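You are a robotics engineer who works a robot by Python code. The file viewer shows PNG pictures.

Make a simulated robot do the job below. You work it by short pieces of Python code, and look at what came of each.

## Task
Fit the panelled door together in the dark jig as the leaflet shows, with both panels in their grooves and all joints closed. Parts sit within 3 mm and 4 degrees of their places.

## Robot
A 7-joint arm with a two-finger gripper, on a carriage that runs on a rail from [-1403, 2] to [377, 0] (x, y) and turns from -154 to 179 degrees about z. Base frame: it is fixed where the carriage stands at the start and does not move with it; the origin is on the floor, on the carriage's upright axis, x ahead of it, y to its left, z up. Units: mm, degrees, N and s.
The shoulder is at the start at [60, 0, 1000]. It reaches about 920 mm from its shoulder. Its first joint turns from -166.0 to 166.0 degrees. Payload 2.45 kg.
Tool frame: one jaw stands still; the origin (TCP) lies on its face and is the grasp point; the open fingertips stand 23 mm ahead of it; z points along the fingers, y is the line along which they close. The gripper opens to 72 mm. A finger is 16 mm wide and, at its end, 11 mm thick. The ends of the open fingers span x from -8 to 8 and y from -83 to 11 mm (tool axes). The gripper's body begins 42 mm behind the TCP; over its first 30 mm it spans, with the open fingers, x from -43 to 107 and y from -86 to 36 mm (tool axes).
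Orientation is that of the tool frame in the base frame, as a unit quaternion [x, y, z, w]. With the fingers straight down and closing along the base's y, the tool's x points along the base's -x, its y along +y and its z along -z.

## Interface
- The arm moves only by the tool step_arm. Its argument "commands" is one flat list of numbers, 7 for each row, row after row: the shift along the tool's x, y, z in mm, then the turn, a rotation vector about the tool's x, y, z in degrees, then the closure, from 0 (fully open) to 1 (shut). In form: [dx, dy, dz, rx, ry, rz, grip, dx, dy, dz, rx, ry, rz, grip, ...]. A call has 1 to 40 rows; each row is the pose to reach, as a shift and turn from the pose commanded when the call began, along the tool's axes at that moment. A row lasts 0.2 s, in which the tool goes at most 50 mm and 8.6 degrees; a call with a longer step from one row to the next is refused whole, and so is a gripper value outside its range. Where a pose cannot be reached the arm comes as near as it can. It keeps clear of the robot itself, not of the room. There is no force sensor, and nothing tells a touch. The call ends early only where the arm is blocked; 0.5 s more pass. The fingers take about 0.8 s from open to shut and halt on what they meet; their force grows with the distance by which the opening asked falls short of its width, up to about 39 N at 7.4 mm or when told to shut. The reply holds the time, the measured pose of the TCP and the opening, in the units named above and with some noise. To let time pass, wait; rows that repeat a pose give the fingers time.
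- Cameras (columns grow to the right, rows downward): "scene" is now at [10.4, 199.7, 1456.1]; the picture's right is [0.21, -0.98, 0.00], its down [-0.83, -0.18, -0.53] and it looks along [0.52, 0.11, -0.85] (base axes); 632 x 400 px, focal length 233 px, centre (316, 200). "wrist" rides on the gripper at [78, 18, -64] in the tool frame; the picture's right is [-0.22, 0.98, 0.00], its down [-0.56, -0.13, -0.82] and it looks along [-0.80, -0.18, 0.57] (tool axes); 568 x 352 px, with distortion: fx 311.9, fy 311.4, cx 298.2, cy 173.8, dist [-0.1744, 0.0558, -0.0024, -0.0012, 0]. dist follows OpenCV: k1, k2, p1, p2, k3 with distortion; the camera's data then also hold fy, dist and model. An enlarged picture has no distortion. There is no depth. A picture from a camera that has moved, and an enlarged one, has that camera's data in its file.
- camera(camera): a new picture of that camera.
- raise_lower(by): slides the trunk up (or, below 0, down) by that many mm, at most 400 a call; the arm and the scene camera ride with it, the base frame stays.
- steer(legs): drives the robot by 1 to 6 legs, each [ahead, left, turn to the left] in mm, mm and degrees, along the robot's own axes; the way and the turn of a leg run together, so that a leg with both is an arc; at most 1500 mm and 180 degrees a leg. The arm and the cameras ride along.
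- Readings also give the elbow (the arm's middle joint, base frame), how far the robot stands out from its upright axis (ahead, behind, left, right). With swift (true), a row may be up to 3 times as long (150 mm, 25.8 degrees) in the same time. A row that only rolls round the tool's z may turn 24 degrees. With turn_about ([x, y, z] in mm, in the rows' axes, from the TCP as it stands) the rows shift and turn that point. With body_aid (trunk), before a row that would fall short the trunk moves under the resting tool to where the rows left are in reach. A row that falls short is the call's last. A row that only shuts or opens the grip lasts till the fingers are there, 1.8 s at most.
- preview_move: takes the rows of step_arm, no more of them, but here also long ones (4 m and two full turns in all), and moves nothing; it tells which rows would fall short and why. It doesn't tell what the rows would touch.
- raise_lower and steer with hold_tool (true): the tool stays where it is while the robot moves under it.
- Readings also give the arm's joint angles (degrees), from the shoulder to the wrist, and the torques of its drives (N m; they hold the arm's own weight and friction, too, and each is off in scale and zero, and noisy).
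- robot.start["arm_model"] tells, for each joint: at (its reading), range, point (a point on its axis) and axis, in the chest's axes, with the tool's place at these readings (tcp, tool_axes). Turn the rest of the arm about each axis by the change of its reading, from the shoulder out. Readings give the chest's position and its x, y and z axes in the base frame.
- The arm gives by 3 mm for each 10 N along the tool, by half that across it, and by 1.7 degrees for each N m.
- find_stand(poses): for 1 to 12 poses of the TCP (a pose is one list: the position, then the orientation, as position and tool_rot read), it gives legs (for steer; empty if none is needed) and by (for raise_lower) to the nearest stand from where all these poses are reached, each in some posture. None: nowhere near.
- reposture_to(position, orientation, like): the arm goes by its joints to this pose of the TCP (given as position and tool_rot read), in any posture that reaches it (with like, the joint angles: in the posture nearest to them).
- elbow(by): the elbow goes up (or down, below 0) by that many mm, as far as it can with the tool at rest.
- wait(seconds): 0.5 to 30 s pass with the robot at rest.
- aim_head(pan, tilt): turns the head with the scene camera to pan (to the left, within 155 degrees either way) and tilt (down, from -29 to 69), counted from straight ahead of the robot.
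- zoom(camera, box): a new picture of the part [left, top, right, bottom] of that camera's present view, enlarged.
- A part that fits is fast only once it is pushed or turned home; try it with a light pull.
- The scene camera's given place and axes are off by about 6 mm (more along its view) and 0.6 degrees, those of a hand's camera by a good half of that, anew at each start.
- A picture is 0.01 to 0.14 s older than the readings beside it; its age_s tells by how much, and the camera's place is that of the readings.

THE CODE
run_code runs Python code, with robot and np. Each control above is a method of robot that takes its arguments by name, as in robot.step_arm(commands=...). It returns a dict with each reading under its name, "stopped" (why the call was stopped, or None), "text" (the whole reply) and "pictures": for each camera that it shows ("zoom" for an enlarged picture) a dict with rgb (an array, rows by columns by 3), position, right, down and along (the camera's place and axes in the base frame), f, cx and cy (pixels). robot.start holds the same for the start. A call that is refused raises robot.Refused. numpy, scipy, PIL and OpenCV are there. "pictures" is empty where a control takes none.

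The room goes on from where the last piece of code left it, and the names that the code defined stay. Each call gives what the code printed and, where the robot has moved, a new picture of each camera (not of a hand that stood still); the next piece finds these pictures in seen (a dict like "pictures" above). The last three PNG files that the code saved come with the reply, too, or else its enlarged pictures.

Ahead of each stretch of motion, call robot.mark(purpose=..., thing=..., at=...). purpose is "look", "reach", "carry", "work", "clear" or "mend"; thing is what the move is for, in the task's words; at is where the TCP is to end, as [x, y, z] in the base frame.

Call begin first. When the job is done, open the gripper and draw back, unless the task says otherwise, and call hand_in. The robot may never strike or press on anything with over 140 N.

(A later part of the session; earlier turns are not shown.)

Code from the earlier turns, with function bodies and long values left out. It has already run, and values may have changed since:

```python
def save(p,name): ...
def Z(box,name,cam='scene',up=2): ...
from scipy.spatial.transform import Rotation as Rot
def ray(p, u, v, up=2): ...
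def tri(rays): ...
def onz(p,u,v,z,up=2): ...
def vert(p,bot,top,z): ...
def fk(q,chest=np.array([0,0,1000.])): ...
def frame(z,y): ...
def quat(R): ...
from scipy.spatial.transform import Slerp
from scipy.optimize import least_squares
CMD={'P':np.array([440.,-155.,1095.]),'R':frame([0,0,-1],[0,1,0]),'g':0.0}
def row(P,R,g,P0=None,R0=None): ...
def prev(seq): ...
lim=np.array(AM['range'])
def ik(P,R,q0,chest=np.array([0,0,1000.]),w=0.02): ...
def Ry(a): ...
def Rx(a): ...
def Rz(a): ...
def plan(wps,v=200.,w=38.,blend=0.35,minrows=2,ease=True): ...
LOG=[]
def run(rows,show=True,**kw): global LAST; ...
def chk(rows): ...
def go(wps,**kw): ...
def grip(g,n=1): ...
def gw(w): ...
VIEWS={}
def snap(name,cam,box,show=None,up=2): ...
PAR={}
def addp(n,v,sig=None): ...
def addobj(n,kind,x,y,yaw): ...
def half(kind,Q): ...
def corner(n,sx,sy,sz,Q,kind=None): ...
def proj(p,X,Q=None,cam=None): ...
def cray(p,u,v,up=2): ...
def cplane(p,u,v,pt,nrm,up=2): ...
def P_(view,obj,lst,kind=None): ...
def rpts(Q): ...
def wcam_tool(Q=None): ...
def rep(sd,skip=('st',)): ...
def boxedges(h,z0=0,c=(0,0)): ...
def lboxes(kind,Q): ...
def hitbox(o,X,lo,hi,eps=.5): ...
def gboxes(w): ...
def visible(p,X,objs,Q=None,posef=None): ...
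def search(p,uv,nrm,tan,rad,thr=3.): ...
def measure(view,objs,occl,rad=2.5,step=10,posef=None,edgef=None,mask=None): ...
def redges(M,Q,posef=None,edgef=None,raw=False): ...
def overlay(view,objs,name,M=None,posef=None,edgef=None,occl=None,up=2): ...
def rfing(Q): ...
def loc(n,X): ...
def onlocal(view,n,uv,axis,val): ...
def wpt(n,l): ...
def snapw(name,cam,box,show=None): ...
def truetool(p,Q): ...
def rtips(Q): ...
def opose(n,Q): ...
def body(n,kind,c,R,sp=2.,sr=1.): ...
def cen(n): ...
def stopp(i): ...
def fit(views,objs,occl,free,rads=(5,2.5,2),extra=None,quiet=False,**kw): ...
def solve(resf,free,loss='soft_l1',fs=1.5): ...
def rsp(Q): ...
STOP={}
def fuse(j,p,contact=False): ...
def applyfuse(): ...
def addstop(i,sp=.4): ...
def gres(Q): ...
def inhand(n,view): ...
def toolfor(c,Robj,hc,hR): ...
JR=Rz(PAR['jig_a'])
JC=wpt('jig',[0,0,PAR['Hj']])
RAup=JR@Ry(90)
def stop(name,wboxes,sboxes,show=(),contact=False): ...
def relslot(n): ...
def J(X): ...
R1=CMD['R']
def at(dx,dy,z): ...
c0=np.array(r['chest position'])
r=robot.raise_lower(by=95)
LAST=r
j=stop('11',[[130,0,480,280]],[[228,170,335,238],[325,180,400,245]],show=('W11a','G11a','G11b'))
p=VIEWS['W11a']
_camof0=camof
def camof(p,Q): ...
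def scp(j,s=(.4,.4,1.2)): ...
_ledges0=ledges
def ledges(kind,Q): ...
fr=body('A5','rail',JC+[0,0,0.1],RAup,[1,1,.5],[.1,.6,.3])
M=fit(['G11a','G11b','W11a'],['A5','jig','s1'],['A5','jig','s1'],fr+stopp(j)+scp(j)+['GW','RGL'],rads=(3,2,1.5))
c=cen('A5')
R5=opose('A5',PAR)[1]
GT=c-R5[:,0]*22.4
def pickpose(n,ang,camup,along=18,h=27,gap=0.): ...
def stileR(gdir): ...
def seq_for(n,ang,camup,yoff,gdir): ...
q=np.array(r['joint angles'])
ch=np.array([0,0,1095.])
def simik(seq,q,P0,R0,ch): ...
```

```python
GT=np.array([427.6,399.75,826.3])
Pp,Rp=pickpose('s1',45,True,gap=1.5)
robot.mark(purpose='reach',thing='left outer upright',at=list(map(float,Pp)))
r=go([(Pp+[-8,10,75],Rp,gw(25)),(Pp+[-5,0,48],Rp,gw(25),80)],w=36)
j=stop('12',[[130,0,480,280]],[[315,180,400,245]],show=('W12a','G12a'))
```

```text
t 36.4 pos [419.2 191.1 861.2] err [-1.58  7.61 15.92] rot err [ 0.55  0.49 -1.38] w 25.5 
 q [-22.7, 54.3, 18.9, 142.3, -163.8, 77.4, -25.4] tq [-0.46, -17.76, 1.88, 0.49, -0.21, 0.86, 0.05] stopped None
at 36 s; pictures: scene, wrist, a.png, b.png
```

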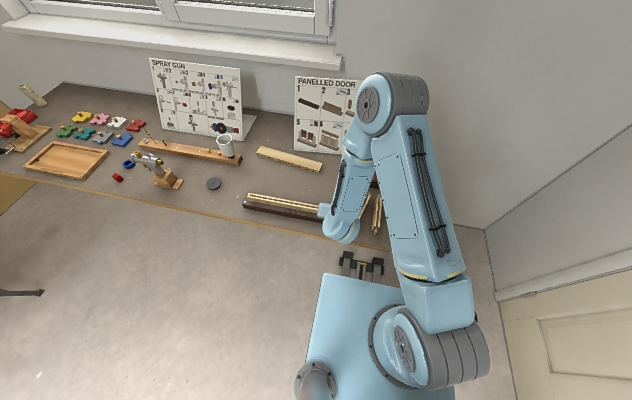

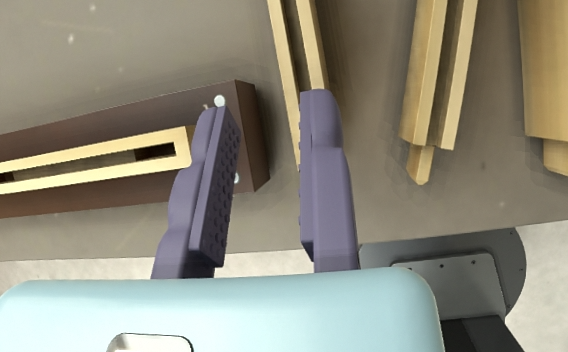

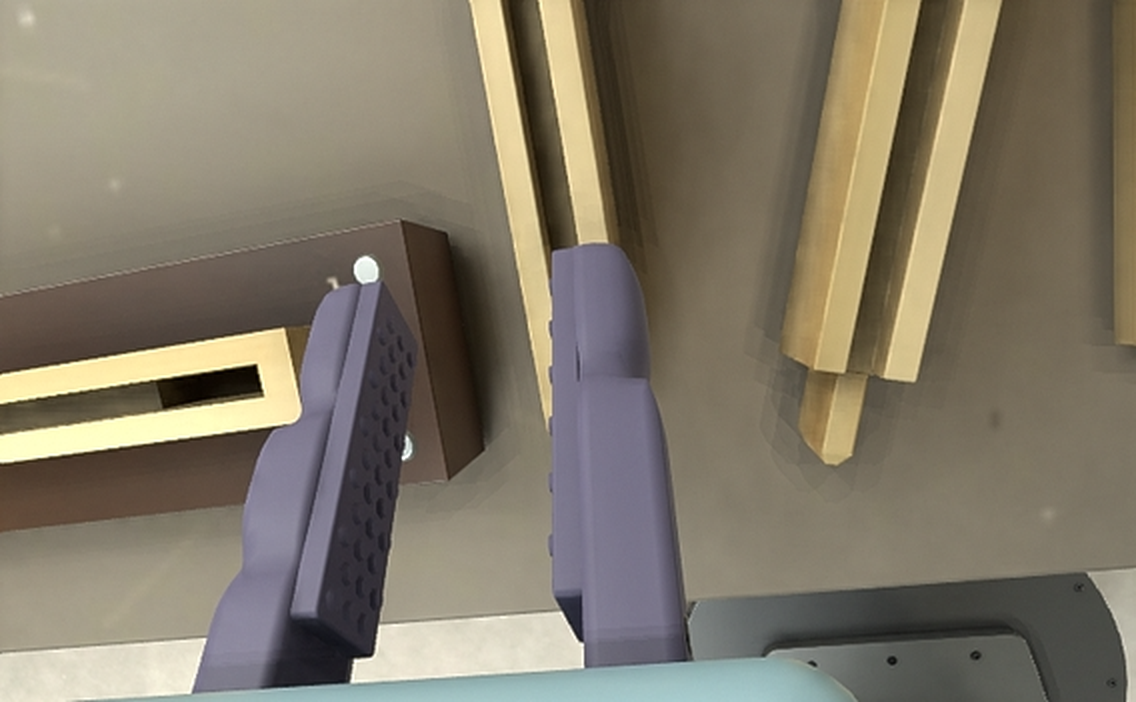

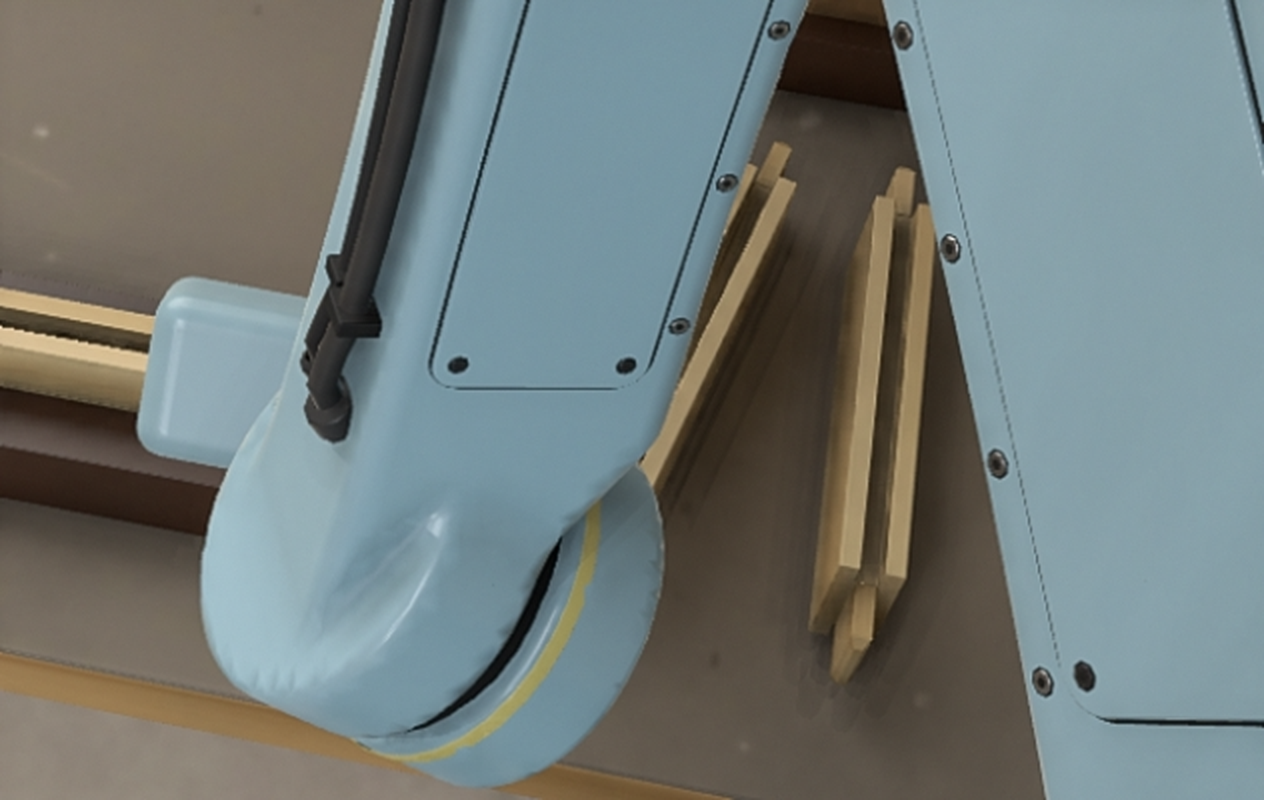

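```python
print(r['text'])
rows=plan([(Pp+[-8,10,75],Rp,gw(25)),(Pp+[-5,0,48],Rp,gw(25),80)])
print(prev([(CMD['P'],CMD['R'])])['text'])
q=np.array(r['joint angles']);P,R,pts=fk(q,ch);print(P,pts[3],pts[5])
```

```text
t: 36.4
position: [419.2, 191.1, 861.2]
tool_rot: [0.926, -0.003, 0.379, -0.004]
width: 25.5
joint angles: [-22.7, 54.3, 18.9, 142.3, -163.8, 77.4, -25.4]
joint torques: [-0.46, -17.76, 1.88, 0.49, -0.21, 0.86, 0.05]
elbow: [378.9, 143.9, 1305.1]
out of reach, approached as far as the arm can: row 18 (row 18: joint 5 at its end (1 is at the shoulder); short by 10.0 mm and 1.0 degrees)
joints allow a turn about the tool's z of: [210.0, -150.0]
trunk travel left (down, up): [-578.0, 12.0]
robot x, y, heading: [-0.1, 2.7, -0.0]
stands out: [588.0, 1613.0, 270.0, 219.0]
chest position: [0.2, 0.3, 1094.3]
chest axes: [[1.0, 0.0, -0.0001], [0.0, 1.0, 0.0001], [0.0001, -0.0001, 1.0]]
head pan, tilt: [12.1, 58.0]
every row is in reach
[419.35 191.72 861.43] [ 378.75  146.83 1302.47] [292.01 190.68 990.9 ]
at 36 s; pictures: scene, wrist
```

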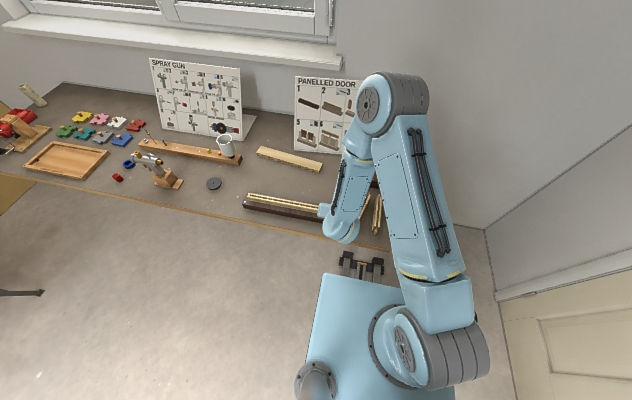

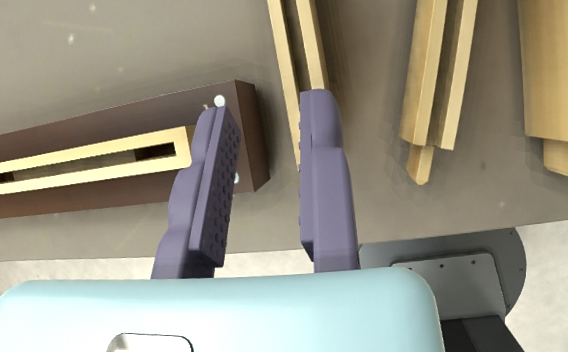

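```python
def swivel(q,ch):
    _,_,p=fk(q,ch);S,E,W=p[1],p[3],p[5];a=(W-S)/np.linalg.norm(W-S);u=np.array([0,0,1.])-a*a[2];u/=np.linalg.norm(u);l=np.cross(u,a)
    return np.degrees(np.arctan2((E-S)@l,(E-S)@u))   # + = to the left
def iks(P,R,sw,q0,ch):
    def f(q):
        p,r,_=fk(q,ch);return np.r_[p-P,np.degrees(Rot.from_matrix(r@R.T).as_rotvec())*5,(swivel(q,ch)-sw)*2]
    s_=least_squares(f,q0);return s_.x,np.linalg.norm(s_.fun)
print('now',swivel(q,ch),[round(swivel(np.array(l['r']['joint angles']),ch)) for l in LOG])
for sw in (-60,-40,-20,0,20,40,60):
    a,e=iks(Pp,Rp,sw,q,ch);print(sw,a.round(),round(e,1),fk(a,ch)[2][3].round())
for nm,ang in(('45',45),('30',30)):
    P2,R2=pickpose('s1',ang,True,gap=1.5);Pn=np.array(r['position']);Rn=Rot.from_quat(r['tool_rot']).as_matrix()
    c=row(P2+[0,0,45],R2,0,Pn,Rn)+row(P2,R2,0,Pn,Rn);print(nm,robot.preview_move(commands=[float(x) for x in c])['text'])
```

```text
now -16.149217458056153 [-5, -16, -18, -18, -18, -13, -13, 38, 39, 39, -17, -16, -16, -16, -16, -16, -16]
-60 [   9.   85.   49.  138. -188.  115.  -77.] 0.0 [ 466.  -34. 1105.]
-40 [  -4.   74.   36.  138. -179.  101.  -53.] 0.0 [ 456.   47. 1177.]
-20 [ -19.   66.   19.  138. -174.   87.  -30.] 0.0 [ 421.  139. 1225.]
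0 [ -37.   64.    0.  138. -173.   74.   -7.] 0.0 [ 363.  230. 1242.]
20 [ -55.   66.  -19.  138. -178.   65.   17.] 0.0 [ 290.  311. 1225.]
40 [ -71.   74.  -36.  138. -188.   59.   43.] 0.0 [ 211.  370. 1177.]
60 [ -83.   85.  -49.  138. -202.   58.   69.] 0.0 [ 135.  401. 1105.]
45 would fall short: row 1, 2 (row 1: joint 5 at its end (1 is at the shoulder); short by 20.0 mm and 2.0 degrees; another posture of the arm reaches the last pose; with body_aid the robot looks for a place from which the rows are in reach)
30 every row is in reach
at 36 s; pictures: scene, wrist
```

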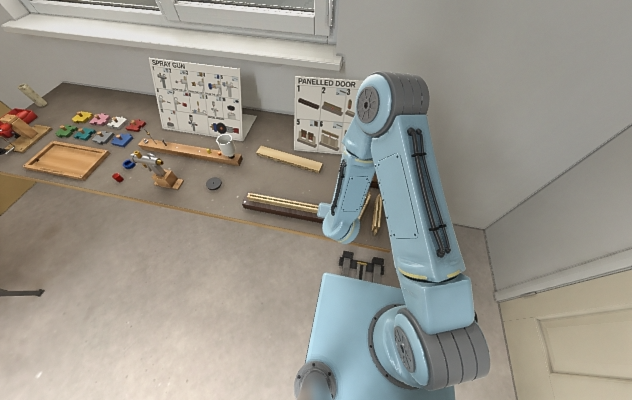

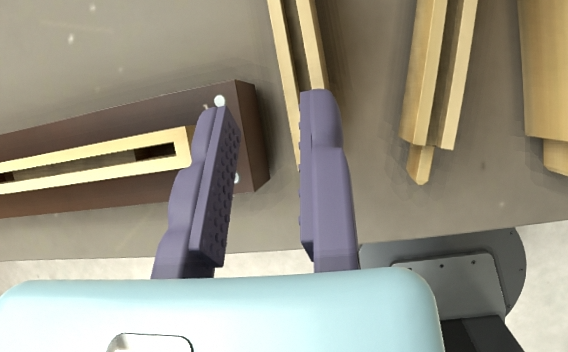

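```python
def simsw(seq,q,P0,R0,ch,sw=-16,n=8,verbose=True):
    Qs=[]
    for P,R in seq:
        sl=Slerp([0,1],Rot.from_matrix([R0,R]));seg=[]
        for t in np.linspace(0,1,n+1)[1:]:
            q,e=iks(P0+(np.array(P)-P0)*t,sl(t).as_matrix(),sw,q,ch);seg.append(q)
        seg=np.array(seg);mg=np.minimum(seg-lim[:,0],lim[:,1]-seg).min(0)
        if verbose: print('   ',q.round(),'margin %.0f (j%d)'%(mg.min(),mg.argmin()+1),'min|q6| %.0f'%abs(seg[:,5]).min(),'e %.1f'%e)
        P0,R0=np.array(P),R;Qs.append(seg)
    return q
Pn=np.array(r['position']);Rn=Rot.from_quat(r['tool_rot']).as_matrix()
for ang in (25,30,35):
    print(ang);sq=seq_for('s1',ang,True,127.4,-1)[1:];simsw(sq,q,Pn,Rn,ch)
```

```text
25
    [ -17.   58.   18.  133. -155.   49.  -26.] margin 1 (j5) min|q6| 49 e 0.0
    [ -13.   42.   24.  138. -136.   39.  -38.] margin 9 (j4) min|q6| 39 e 0.0
    [ -30.   51.   21.  105.  110.   43. -178.] margin -6 (j7) min|q6| 8 e 0.0
    [ -31.   56.   19.  104.  112.   46. -183.] margin -11 (j7) min|q6| 43 e 0.0
    [ -30.   48.   22.  106.  109.   41. -173.] margin -10 (j7) min|q6| 41 e 0.0
30
    [ -18.   60.   17.  135. -160.   57.  -24.] margin 0 (j5) min|q6| 57 e 0.0
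    [ -14.   43.   24.  140. -145.   47.  -33.] margin 5 (j5) min|q6| 47 e 0.0
    [ -31.   50.   21.  104.  109.   36. -171.] margin 1 (j7) min|q6| 8 e 0.0
    [ -32.   55.   20.  104.  112.   39. -178.] margin -6 (j7) min|q6| 36 e 0.0
    [ -30.   47.   22.  105.  106.   34. -166.] margin -5 (j7) min|q6| 34 e 0.0
35
    [ -20.   61.   17.  136. -165.   66.  -24.] margin -1 (j5) min|q6| 66 e 0.0
    [ -16.   45.   23.  141. -151.   55.  -30.] margin 0 (j5) min|q6| 55 e 0.0
    [ -31.   49.   21.  103.  105.   29. -163.] margin 9 (j7) min|q6| 7 e 0.0
    [ -32.   53.   20.  103.  110.   31. -171.] margin 1 (j7) min|q6| 29 e 0.0
    [ -31.   46.   23.  103.   99.   27. -155.] margin 3 (j7) min|q6| 27 e 0.0
at 36 s; pictures: none, as the robot has not moved
```

```python
# fused present pose from the pictures
p=VIEWS['W12a'];p.update(p.pop('given'));fuse(j,p,True);applyfuse();addstop(j,.7)
M=fit(['W12a'],['jig','A5','s1','s2'],['jig','A5','s1','s2','s3'],stopp(j),rads=(5,3,2))
Pn,Rn=truetool(VIEWS['W12a'],PAR);print(Pn)
print('end pocket',[J(cplane('W12a',*q,GT-[0,0,7.5],[0,0,1])) for q in [(157,381),(162,409)]],[J(cplane('W12a',*q,GT,[0,0,1])) for q in [(257,364),(263,396),(283,328),(301,421)]])
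CMD.update(P=Pn,R=Rn)
Pp,Rp=pickpose('s1',27,True,along=25,h=28.5,gap=1.5)
robot.mark(purpose='reach',thing='left outer upright',at=list(map(float,Pp)))
r=go([(Pn+[5,-3,-1],Slerp([0,1],Rot.from_matrix([Rn,Rp]))(.5).as_matrix(),gw(25)),(Pp+[-1,0,48],Rp,gw(25))],w=25,blend=.2)
print(r['text'])
j=stop('13',[[130,0,480,280]],[],show=('W13a',),contact=True)
```

```text
st17_tx -0.16(0.07), st17_ty 1.32(0.07), st17_tz -0.27(0.12), st17_rx 0.18(0.06), st17_ry 0.03(0.07), st17_rz -0.10(0.02) | n 168 med 0.20
[419.31 192.16 861.15]
end pocket [array([   3.5 , -112.76,   15.24]), array([  -2.72, -112.26,   15.24])] [array([   3.85, -142.15,   22.74]), array([  -2.69, -141.89,   22.74]), array([  10.03, -149.46,   22.74]), array([  -8.8 , -148.99,   22.74])]
t 37.9 pos [431.1 184.1 846.8] err [-0.68  0.46  0.02] rot err [-0.26 -0.19  0.34] w 25.5 
 q [-13.9, 51.3, 21.7, 136.2, -149.3, 48.3, -32.0] tq [0.13, -18.15, 3.13, -0.62, -0.16, 0.62, 0.01] stopped None
t: 37.9
position: [431.1, 184.1, 846.8]
tool_rot: [0.972, 0.014, 0.235, -0.001]
width: 25.5
joint angles: [-13.9, 51.3, 21.7, 136.2, -149.3, 48.3, -32.0]
joint torques: [0.13, -18.15, 3.13, -0.62, -0.16, 0.62, 0.01]
elbow: [386.5, 95.1, 1322.8]
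joints allow a turn about the tool's z of: [270.0, -170.0]
trunk travel left (down, up): [-578.0, 12.0]
robot x, y, heading: [-0.1, 2.7, -0.0]
stands out: [588.0, 1613.0, 261.0, 218.0]
chest position: [0.2, 0.5, 1094.3]
chest axes: [[1.0, 0.0, -0.0001], [0.0, 1.0, 0.0], [0.0001, 0.0, 1.0]]
head pan, tilt: [12.1, 58.0]
at 38 s; pictures: scene, wrist, a.png
```

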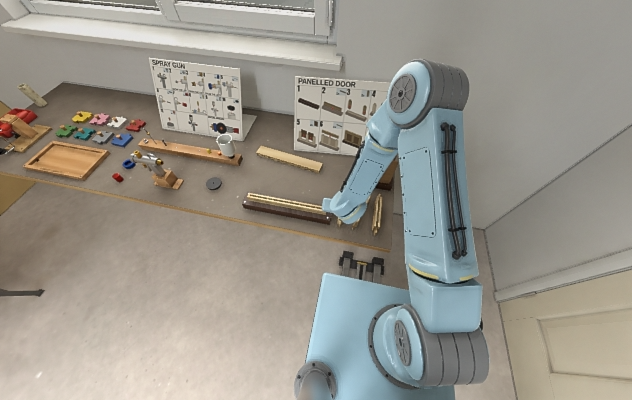

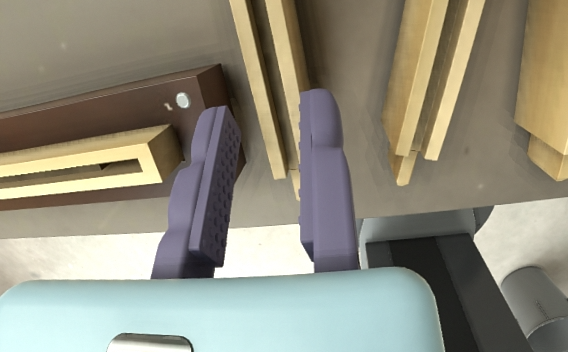

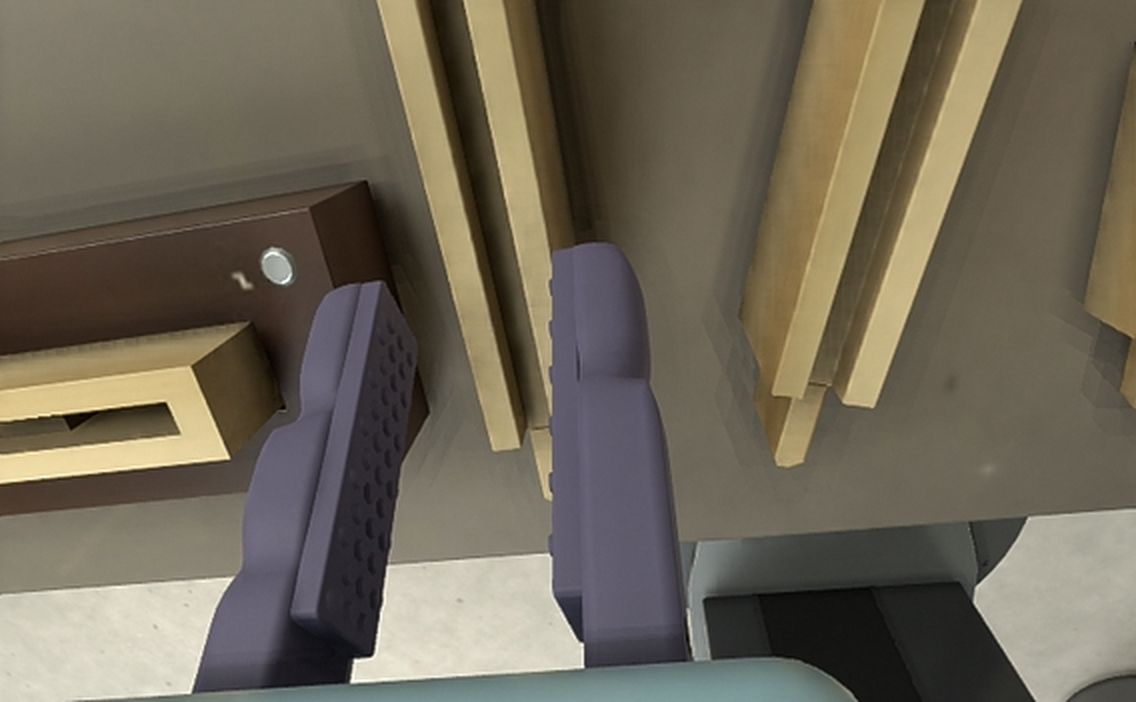

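```python
M=fit(['W13a'],['jig','A5','s1','s2'],['jig','A5','s1','s2','s3'],stopp(j),rads=(5,3,2))
Pn,Rn=truetool(VIEWS['W13a'],PAR);print('true-cmd',Pn-CMD['P'],np.degrees(Rot.from_matrix(Rn@CMD['R'].T).as_rotvec()),'in s1',loc('s1',Pn))
overlay('W13a',['jig','A5','s1','s2'],'a.png',M)
def resync(j,k=.8):
    Pn,Rn=STOP[j];Pn=Pn+[PAR[x] for x in stopp(j)[:3]];Rn=Rot.from_rotvec(np.radians([PAR[x] for x in stopp(j)[3:]])).as_matrix()@Rn
    CMD['P']=CMD['P']+k*(Pn-CMD['P']);CMD['R']=Slerp([0,1],Rot.from_matrix([CMD['R'],Rn]))(k).as_matrix()
resync(j)
r=go([(Pp,Rp,gw(25))],v=70,blend=.25)
r=grip(1.0)
j=stop('14',[[130,0,480,280]],[],show=())
```

```text
st18_tx 0.29(0.06), st18_ty 0.33(0.05), st18_tz -0.01(0.07), st18_rx 0.06(0.05), st18_ry 0.25(0.06), st18_rz -0.20(0.03) | n 176 med 0.22
true-cmd [-0.54  0.05 -0.17] [-0.2   0.08  0.12] in s1 [-41.59 -10.72  76.33]
t 39.4 pos [433.  183.7 798.1] err [ 0.22  0.06 -0.68] rot err [-0.23 -0.19  0.23] w 25.5 
 q [-14.2, 59.4, 20.5, 133.2, -155.6, 53.3, -30.3] tq [0.43, -19.31, 2.67, 0.25, -0.23, 0.81, -0.03] stopped None
t 40.2 pos [433.1 183.8 798.2] err [ 0.32  0.16 -0.58] rot err [-0.21 -0.3   0.12] w 17.8 
 q [-14.2, 59.4, 20.5, 133.2, -155.6, 53.3, -30.3] tq [0.01, -19.48, 2.69, 0.22, -0.13, 0.73, -0.02] stopped None
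at 40 s; pictures: scene, wrist, a.png
```

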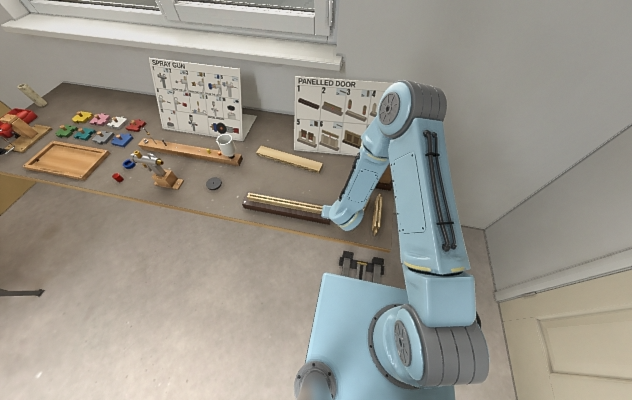

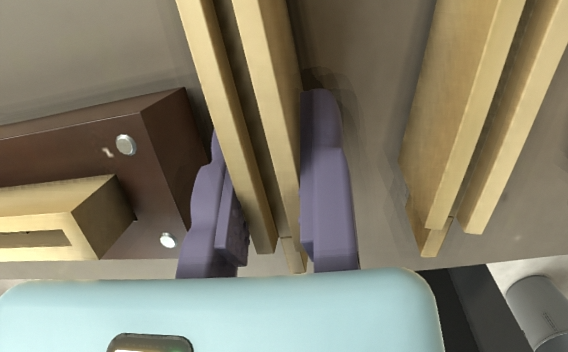

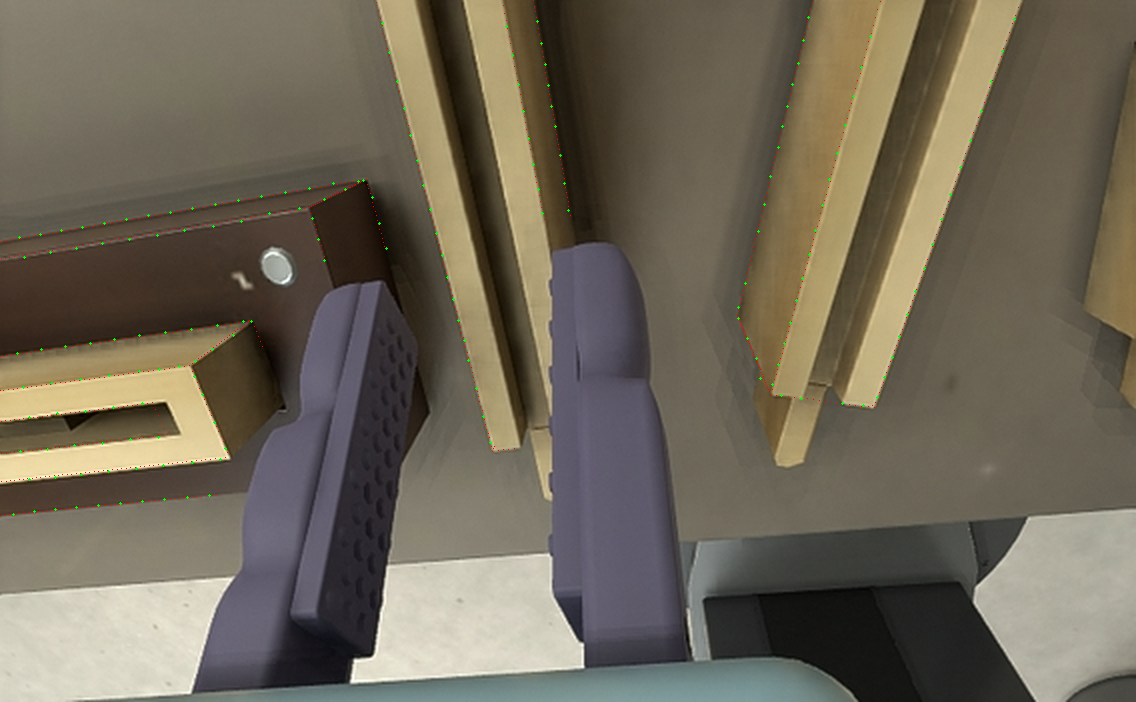

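```python
def gboxes(w):
    return np.array([((-9,0,-45),(9,15,24)),((-9,-w-15,-45),(9,-w,24)),((-23,-88,-80),(23,38,-41)),((-45,-45,-260),(45,45,-42)),((20,-5,-110),(110,45,-45))],float)
o,R=opose('s1',PAR)
fr=body('s1h','stile',o+R@[0,-1.5,22.05],R,[.4,1,.2],[.4,.15,.5])
M=fit(['W14a'],['jig','A5','s1h','s2'],['jig','A5','s1h','s2','s3'],stopp(j)+fr,rads=(4,3,2))
overlay('W14a',['jig','A5','s1h','s2'],'a.png',M)
hc,hR=inhand('s1h','W14a');print(hc,np.degrees(Rot.from_matrix(hR@(Rp.T@R).T).as_rotvec()))
Pt,Rt=toolfor(GT+JR@[0,127.1,65.0],stileR(-1),hc,hR);print(Pt,Rt)
q=np.array(r['joint angles'])
for q0 in ([-31,50,21,104,109,36,-171],[-31,50,21,104,-50,-36,-20]):
    for sw in (-50,-35,-16,0,20,40):
        a,e=iks(Pt+[0,0,30],Rt,sw,np.array(q0,float),ch);print(sw,a.round(),round(e,1),fk(a,ch)[2][3].round())
```

```text
st20_tx -0.05(0.04), st20_ty 0.70(0.03), st20_tz 0.37(0.04), st20_rx -0.03(0.05), st20_ry 0.31(0.06), st20_rz -0.18(0.03), s1h_x 472.72(0.16), s1h_y 193.64(0.06), s1h_z 792.04(0.14), s1h_rx -0.46(0.10), s1h_ry -0.02(0.14), s1h_rz -0.01(0.12) | n 177 med 0.28
[32.68 -8.86 24.27] [-0.22  0.14 -0.12]
[418.96 520.02 931.42] [[-0.   -1.    0.01]
 [-0.45  0.01  0.89]
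 [-0.89  0.   -0.45]]
-50 [  -9.   68.   56.  105.  150.   16. -225.] 0.0 [ 434.   91. 1230.]
-35 [ -17.   60.   41.  105.  124.   26. -194.] 0.0 [ 401.  130. 1276.]
-16 [ -31.   53.   20.  105.  111.   42. -179.] 0.0 [ 349.  187. 1313.]
0 [ -45.   51.    0.  105.  107.   56. -172.] 0.0 [ 299.  239. 1323.]
20 [ -63.   54.  -25.  105.  105.   73. -166.] 0.0 [ 235.  301. 1307.]
40 [ -76.   62.  -46.  105.  105.   90. -160.] 0.0 [ 176.  353. 1262.]
-50 [ -9.  68.  56. 105. -22. -16. -37.] 0.0 [ 434.   91. 1230.]
-35 [-17.  60.  41. 105. -43. -26.  -1.] 0.0 [ 401.  130. 1276.]
-16 [-31.  53.  20. 105. -47. -42.  23.] 0.0 [ 349.  187. 1313.]
0 [-45.  51.   0. 105. -43. -56.  38.] 0.0 [ 299.  239. 1323.]
20 [-63.  54. -25. 105. -34. -73.  55.] 0.0 [ 235.  301. 1307.]
40 [-76.  62. -46. 105. -22. -90.  73.] 0.0 [ 176.  353. 1262.]
at 40 s; pictures: a.png
```

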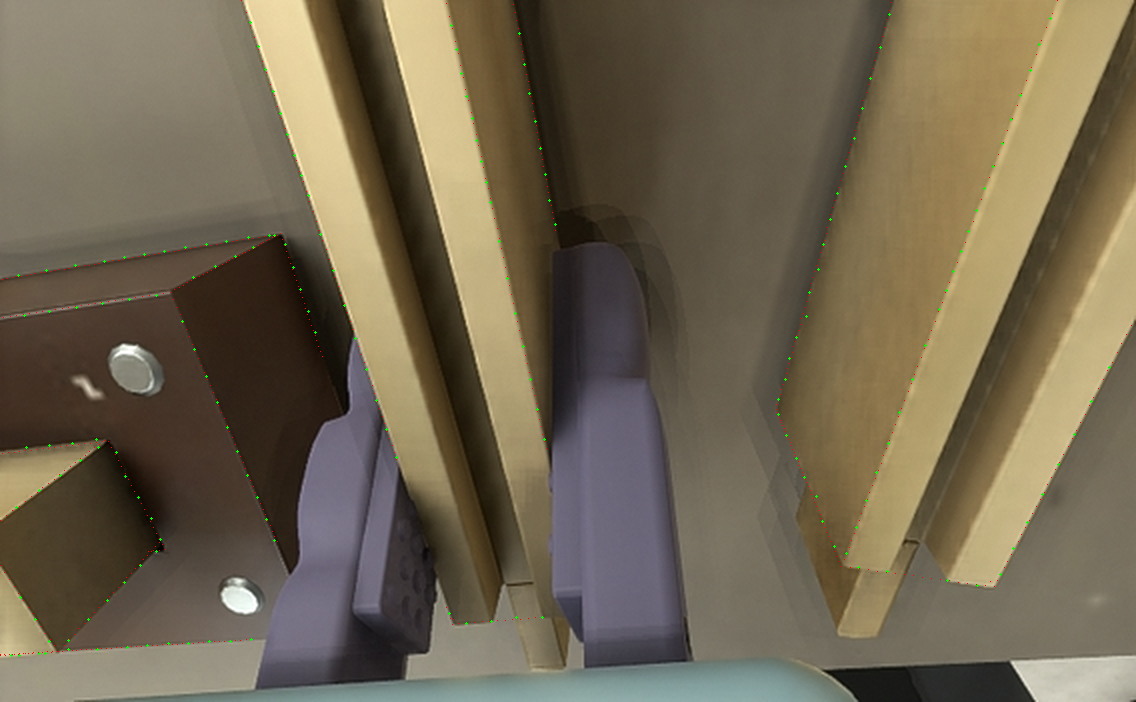

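```python
def stilepts(): 
    return np.array([[sx*65,sy*9.3,sz*22] for sx in(-1,1) for sy in(-1,1) for sz in(-1,1)]+[[sx*84,0,sz*15] for sx in(-1,1) for sz in(-1,1)])
GP=np.array([[x,y,z] for x in(-21,21) for y in(-86,36) for z in(-42,-75)]+[[-43,y,z] for y in(-35,15) for z in(-45,-90)]+[[x,y,z] for x in(75,107) for y in(0,38) for z in(-49,-85)]+[[x,y,23] for x in(-8,8) for y in(11,-36)])
def sweep(qa,qb,hc=None,hR=None,n=12):
    for t in np.linspace(0,1,n+1):
        P,R,pts=fk(qa+(qb-qa)*t,ch);G=P+GP@R.T;s_='t %.2f tcp %s griplow %s'%(t,P.round(),G[G[:,2].argmin()].round())
        if hc is not None:
            X=P+(hc+stilepts()@hR.T)@R.T;s_+=' partlow %s y[%.0f %.0f] x[%.0f %.0f]'%(X[X[:,2].argmin()].round(),X[:,1].min(),X[:,1].max(),X[:,0].min(),X[:,0].max())
        print(s_)
Pl=Pp+[0,0,85];qa,_=iks(Pl,Rp,-24,q,ch);qb,_=iks(Pt+[0,0,45],Rt,-16,np.array([-31,53,20,105,-47,-42,23.]),ch);print(qa,qb)
sweep(qa,qb,hc,hR)
```

```text
[  -5.13   48.04   32.79  137.19 -139.78   50.2   -44.59] [-30.36  50.87  20.77 105.37 -48.42 -40.61  24.4 ]
t 0.00 tcp [433. 184. 884.] griplow [436. 173. 860.] partlow [408. 201. 855.] y[183 204] x[389 557]
t 0.08 tcp [426. 200. 875.] griplow [426. 191. 850.] partlow [528. 192. 837.] y[189 222] x[381 551]
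t 0.17 tcp [419. 220. 869.] griplow [416. 212. 844.] partlow [515. 204. 821.] y[197 247] x[375 542]
t 0.25 tcp [412. 243. 866.] griplow [406. 238. 840.] partlow [501. 220. 807.] y[208 274] x[370 530]
t 0.33 tcp [406. 268. 865.] griplow [397. 267. 840.] partlow [486. 241. 796.] y[225 304] x[368 517]
t 0.42 tcp [402. 297. 867.] griplow [403. 290. 842.] partlow [493. 263. 787.] y[246 335] x[368 502]
t 0.50 tcp [399. 328. 873.] griplow [397. 323. 847.] partlow [478. 293. 781.] y[272 369] x[370 487]
t 0.58 tcp [398. 361. 882.] griplow [393. 359. 855.] partlow [464. 327. 780.] y[304 402] x[375 473]
t 0.67 tcp [399. 394. 894.] griplow [392. 396. 868.] partlow [452. 365. 783.] y[339 435] x[381 462]
t 0.75 tcp [401. 427. 910.] griplow [406. 309. 874.] partlow [442. 407. 792.] y[378 467] x[388 453]
t 0.83 tcp [406. 460. 929.] griplow [395. 347. 879.] partlow [435. 452. 806.] y[420 497] x[397 445]
t 0.92 tcp [412. 491. 951.] griplow [387. 388. 889.] partlow [430. 497. 826.] y[462 525] x[407 440]
t 1.00 tcp [419. 520. 976.] griplow [418. 428. 903.] partlow [428. 542. 852.] y[505 549] x[419 437]
at 40 s; pictures: none, as the robot has not moved
```

```python
sl=Slerp([0,1],Rot.from_matrix([Rp,Rt]))
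for f,Pm in [(.35,[425,290,975]),(.45,[425,320,990])]:
    Rm=sl(f).as_matrix();print(f)
    qa=simsw([(Pp+[0,0,40],Rp),(Pp+[0,15,100],sl(.08).as_matrix()),(np.array(Pm,float),Rm)],q,CMD['P'],CMD['R'],ch,sw=-22)
    sweep(qa,qb,hc,hR,n=6)
```

```text
0.35
    [ -10.   54.   26.  136. -149.   52.  -37.] margin 10 (j5) min|q6| 52 e 0.0
    [  -5.   44.   32.  135. -129.   38.  -41.] margin 11 (j4) min|q6| 38 e 0.0
    [ -5.  37.  38. 123. -52.  18. -77.] margin 14 (j4) min|q6| 18 e 0.0
t 0.00 tcp [425. 290. 975.] griplow [429. 284. 949.] partlow [526. 272. 901.] y[252 326] x[386 535]
t 0.17 tcp [436. 333. 972.] griplow [438. 330. 945.] partlow [530. 309. 890.] y[286 372] x[403 537]
t 0.33 tcp [443. 374. 970.] griplow [443. 376. 943.] partlow [526. 351. 878.] y[324 415] x[417 531]
t 0.50 tcp [444. 415. 970.] griplow [460. 297. 936.] partlow [513. 397. 866.] y[367 454] x[427 517]
t 0.67 tcp [441. 453. 972.] griplow [438. 341. 918.] partlow [493. 445. 857.] y[413 489] x[430 497]
t 0.83 tcp [433. 488. 974.] griplow [411. 386. 907.] partlow [464. 495. 852.] y[460 520] x[427 471]
t 1.00 tcp [419. 520. 976.] griplow [418. 428. 903.] partlow [428. 542. 852.] y[505 549] x[419 437]
0.45
    [ -10.   54.   26.  136. -149.   52.  -37.] margin 10 (j5) min|q6| 52 e 0.0
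    [  -5.   44.   32.  135. -129.   38.  -41.] margin 11 (j4) min|q6| 38 e 0.0
    [ -6.  37.  38. 119. -21.  17. -97.] margin 14 (j4) min|q6| 17 e 0.0
t 0.00 tcp [425. 320. 990.] griplow [426. 317. 964.] partlow [514. 300. 902.] y[277 359] x[391 524]
t 0.17 tcp [445. 352. 984.] griplow [446. 352. 957.] partlow [530. 325. 894.] y[300 393] x[418 536]
t 0.33 tcp [458. 387. 980.] griplow [458. 390. 954.] partlow [535. 360. 885.] y[333 428] x[437 538]
t 0.50 tcp [462. 423. 979.] griplow [466. 305. 940.] partlow [529. 402. 874.] y[373 462] x[448 530]
t 0.67 tcp [457. 458. 979.] griplow [446. 349. 922.] partlow [510. 450. 864.] y[418 493] x[447 512]
t 0.83 tcp [442. 491. 978.] griplow [417. 391. 909.] partlow [476. 499. 856.] y[464 523] x[437 481]
t 1.00 tcp [419. 520. 976.] griplow [418. 428. 903.] partlow [428. 542. 852.] y[505 549] x[419 437]
at 40 s; pictures: none, as the robot has not moved
```

```python
robot.mark(purpose='carry',thing='left outer upright',at=list(map(float,Pt)))
r=go([(Pp+[0,0,45],Rp,1,130),(Pp+[0,15,105],sl(.08).as_matrix(),1),(np.array([425.,280,968]),sl(.3).as_matrix(),1)],blend=.25)
print(r['text'].split('elbow')[1][:200])
q=np.array(r['joint angles']);sweep(q,qb,hc,hR,n=6)
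```

```text
t 42.7 pos [426.4 280.  969. ] err [1.4 0.  1. ] rot err [0.12 0.01 0.27] w 17.8 
 q [-3.5, 38.1, 41.1, 124.2, -69.1, 22.5, -67.5] tq [0.02, -16.39, 4.19, -3.91, -0.21, -0.21, -0.05] stopped None
: [330.3, 40.9, 1397.2]
joints allow a turn about the tool's z of: [360.0, -110.0]
trunk travel left (down, up): [-578.0, 12.0]
robot x, y, heading: [-0.1, 2.7, -0.0]
stands out: [588.0, 1613.0, 348.0
t 0.00 tcp [425. 281. 969.] griplow [417. 280. 944.] partlow [510. 265. 902.] y[247 314] x[384 540]
t 0.17 tcp [430. 326. 965.] griplow [433. 322. 939.] partlow [527. 305. 887.] y[282 364] x[395 535]
t 0.33 tcp [433. 369. 963.] griplow [433. 370. 936.] partlow [517. 347. 872.] y[321 410] x[405 524]
t 0.50 tcp [433. 411. 963.] griplow [455. 293. 933.] partlow [502. 393. 859.] y[364 451] x[414 507]
t 0.67 tcp [431. 450. 966.] griplow [432. 337. 915.] partlow [482. 442. 851.] y[410 487] x[419 488]
t 0.83 tcp [427. 487. 971.] griplow [407. 383. 905.] partlow [457. 493. 848.] y[458 520] x[420 465]
t 1.00 tcp [419. 520. 976.] griplow [418. 428. 903.] partlow [428. 542. 852.] y[505 549] x[419 437]
at 43 s; pictures: scene, wrist
```

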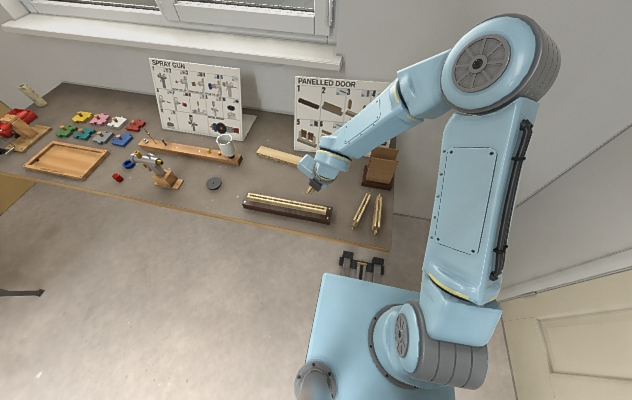

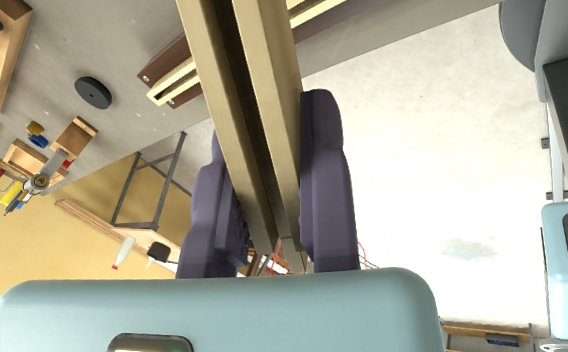

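```python
def repost(P,R,like):
    global LAST
    r=robot.reposture_to(position=[float(x) for x in P],orientation=quat(R),like=[float(x) for x in like]);LAST=r
    CMD.update(P=np.array(P,float),R=R);LOG.append(dict(cmd=dict(CMD),r={k:v for k,v in r.items() if k!='pictures'}))
    Pm=np.array(r['position']);Rm=Rot.from_quat(r['tool_rot']).as_matrix()
    print('t',r['t'],'pos',Pm,'err',Pm-CMD['P'],'rot err',np.degrees(Rot.from_matrix(Rm@CMD['R'].T).as_rotvec()),'w',r['width'],'\n q',r['joint angles'],'tq',r['joint torques'],'stopped',r['stopped'],r['trunk travel left (down, up)'])
    return r
r=repost(Pt+[0,0,45],Rt,qb)
j=stop('15',[[130,0,480,280]],[[222,140,292,215],[235,175,275,212],[240,175,345,235]],show=('G15a','G15b'))
```

```text
Traceback (most recent call last):
  File "code50", line 9, in <module>
    r=repost(Pt+[0,0,45],Rt,qb)
  File "code50", line 4, in repost
    r=robot.reposture_to(position=[float(x) for x in P],orientation=quat(R),like=[float(x) for x in like]);LAST=r
Refused: it found no way there; nothing moved
at 43 s; pictures: scene, wrist
```

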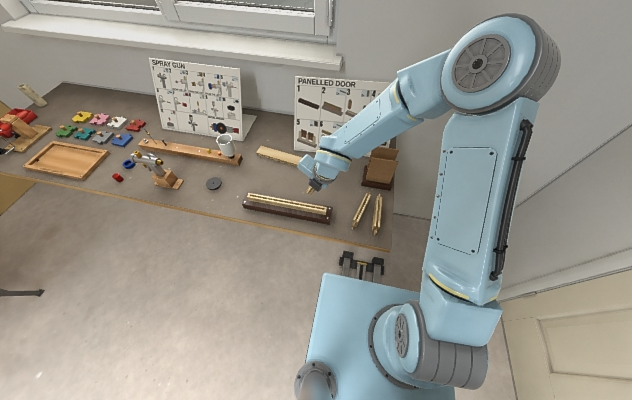

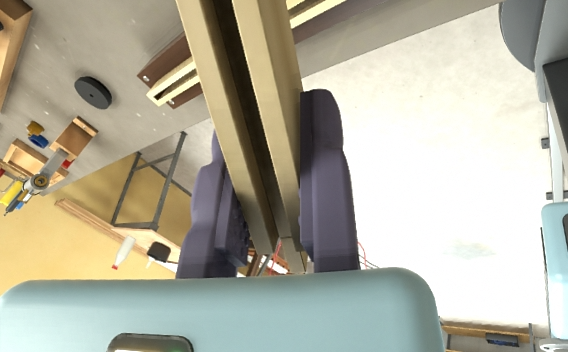

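```python
def jrows(qa,qb,n,g,Pend,Rend):
    P0,R0,_=fk(qa,ch);P1,R1,_=fk(qb,ch);out=[]
    d0=CMD['P']-P0;d1=Pend-P1;e0=Rot.from_matrix(CMD['R']@R0.T).as_rotvec();e1=Rot.from_matrix(Rend@R1.T).as_rotvec()
    for k in range(1,n+1):
        u=k/n;t=.35*u+.65*(3*u*u-2*u**3);P,R,_=fk(qa+(qb-qa)*t,ch)
        out.append((P+d0*(1-t)+d1*t,Rot.from_rotvec(e0*(1-t)+e1*t).as_matrix()@R,g))
    return out
rows=jrows(q,qb,17,1,Pt+[0,0,45],Rt)
print(max(np.degrees(Rot.from_matrix(a[1].T@b[1]).magnitude()) for a,b in zip(rows,rows[1:])))
print(chk(rows+[(Pt,Rt,1),(Pt-[0,0,10],Rt,1)]))
print(chk(plan([(Pt+[0,0,45],Rt,1)])+[(Pt,Rt,1)]))
print(robot.find_stand(poses=[list(map(float,Pt))+quat(Rt)])['text'])
for sw in (-80,-70,-60,-50):
    a,e=iks(Pt,Rt,sw,np.array([-8,76,70,100,-108,30,21.]),ch);print(sw,a.round(),round(e,1),fk(a,ch)[2][3].round())
```

```text
6.824144896188132
every row is in reach
every row is in reach
legs: []
by: 0.0
-80 [  -1.   90.   76.  104. -144.   23.   45.] 0.0 [ 465.   44. 1089.]
-70 [  -3.   83.   69.  104. -160.   18.   70.] 0.0 [ 462.   57. 1133.]
-60 [  -6.   76.   62.  104. -188.   16.  104.] 0.0 [ 453.   75. 1173.]
-50 [ -10.   70.   53.  104. -214.   19.  136.] 0.0 [ 439.   98. 1209.]
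at 43 s; pictures: scene, wrist
```

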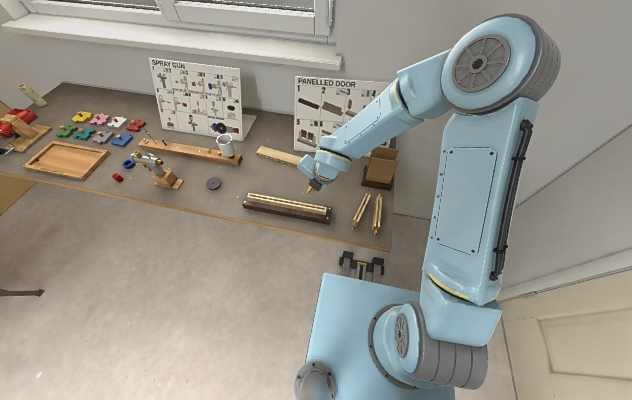

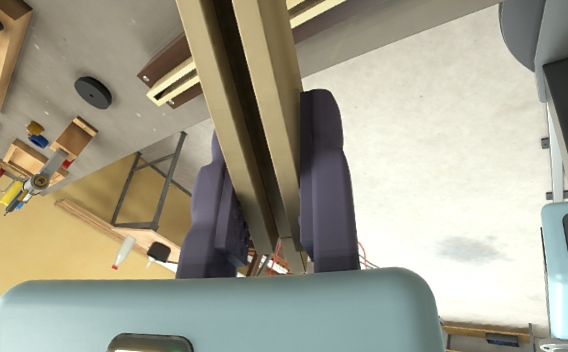

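```python
r=run(rows);print(r['text'].split('elbow')[1][:300])
j=stop('15',[[130,0,480,280]],[[222,140,292,215],[235,175,275,212],[240,175,345,235]],show=('G15a','G15b'))
```

```text
t 46.4 pos [420.6 520.1 976.1] err [ 1.64  0.08 -0.32] rot err [-0.32 -0.26  0.31] w 17.8 
 q [-12.4, 61.2, 48.9, 105.4, -37.9, -19.6, -13.2] tq [0.15, -21.55, 7.73, -3.88, -0.21, -0.81, -0.26] stopped None
: [414.5, 107.5, 1267.1]
joints allow a turn about the tool's z of: [320.0, -330.0]
trunk travel left (down, up): [-578.0, 12.0]
robot x, y, heading: [-0.1, 2.7, -0.0]
stands out: [588.0, 1613.0, 544.0, 219.0]
chest position: [0.1, 0.5, 1094.2]
chest axes: [[1.0, 0.0, 0.0], [0.0, 1.0, 0.0], [0.0, 0.
at 46 s; pictures: scene, wrist, a.png, b.png
```

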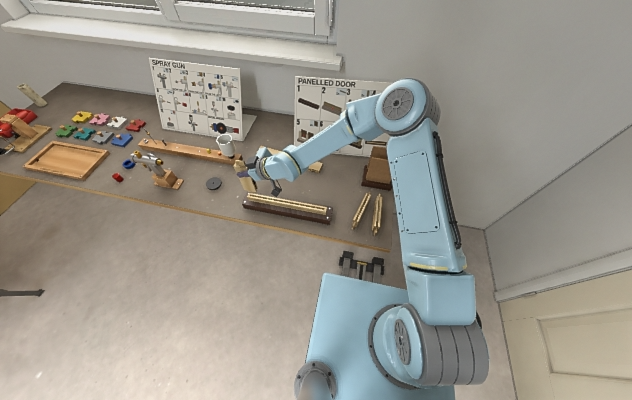

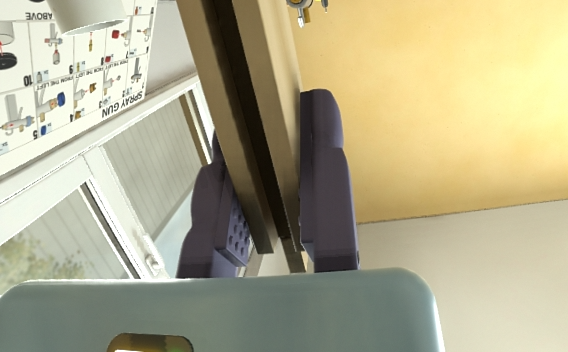

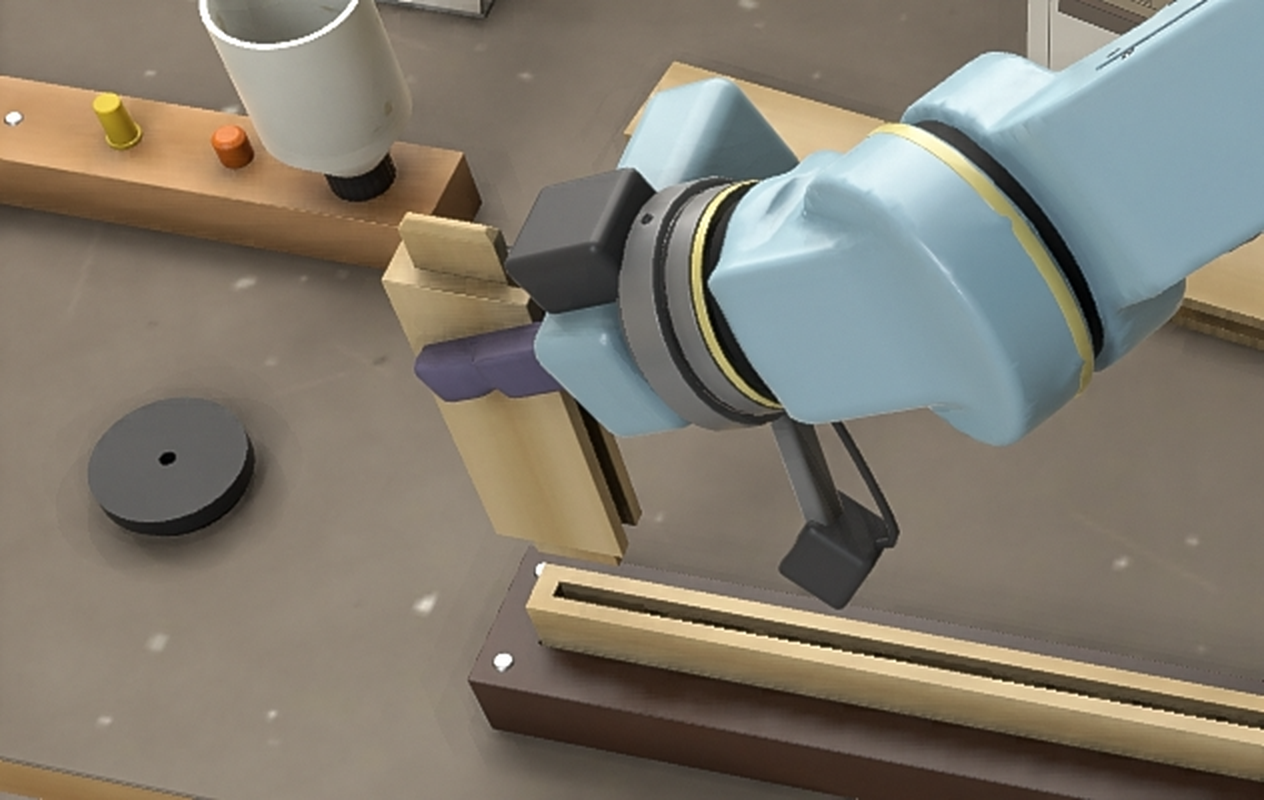

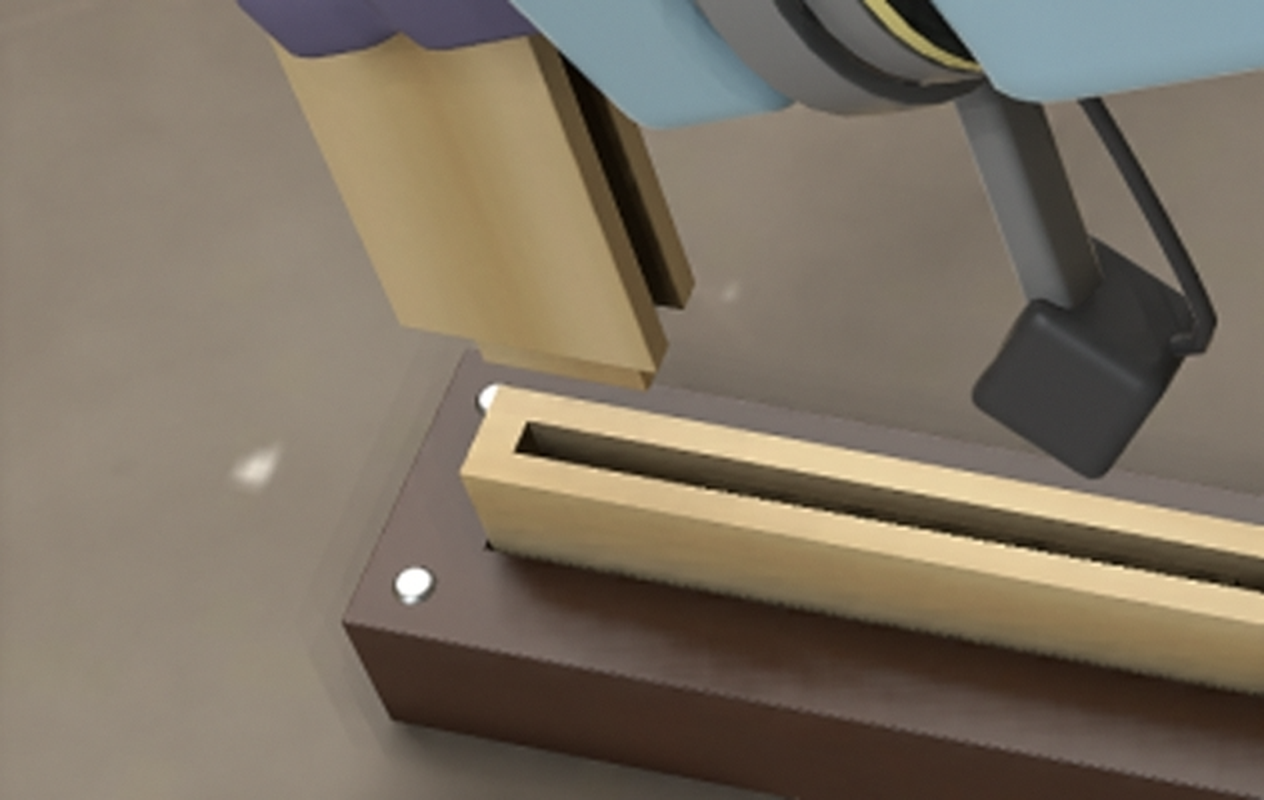

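```python
def stilefit(n,j,views,hc,hR,yoff,others=('jig','A5'),sp=.7,rads=(4,2,1.5),mask=None):
    P,R=STOP[j];fr=body(n,'stile',P+R@hc,R@hR,[sp,sp,sp*.7],.3)
    print('prior tip',JR.T@(P+R@(hc+hR@[84,0,0])-GT)-[0,yoff,0])
    M=fit(views,[n]+list(others),[n]+list(others),fr+scp(j),rads=rads,mask=mask)
    c=cen(n);Rs=opose(n,PAR)[1];ideal=stileR(np.sign(Rs[1,2]))
    e=JR.T@(c+Rs@[84,0,0]-GT)-[0,yoff,0];rot=np.degrees(Rot.from_matrix(Rs@ideal.T).as_rotvec())
    print('tip',e,'shoulder',JR.T@(c+Rs@[65,0,0]-GT)-[0,yoff,0],'rot',rot)
    return M,e,rot
M,e,rot=stilefit('s1p',j,['G15a','G15b'],hc,hR,127.1)
overlay('G15a',['s1p','jig','A5'],'a.png',M);overlay('G15b',['s1p','jig','A5'],'b.png',M)
```

```text
prior tip [ 0.86 -0.56 25.96]
s1p_x 427.74(0.28), s1p_y 525.88(0.23), s1p_z 936.11(0.41), s1p_rx 0.32(0.08), s1p_ry -0.21(0.07), s1p_rz 0.37(0.14), sc22_x 0.05(0.22), sc22_y -0.22(0.19), sc22_z 0.23(0.38) | n 461 med 0.16
tip [ 0.58 -0.81 25.81] shoulder [ 0.43 -0.85 44.81] rot [ 0.11 -0.48  0.58]
at 46 s; pictures: a.png, b.png
```

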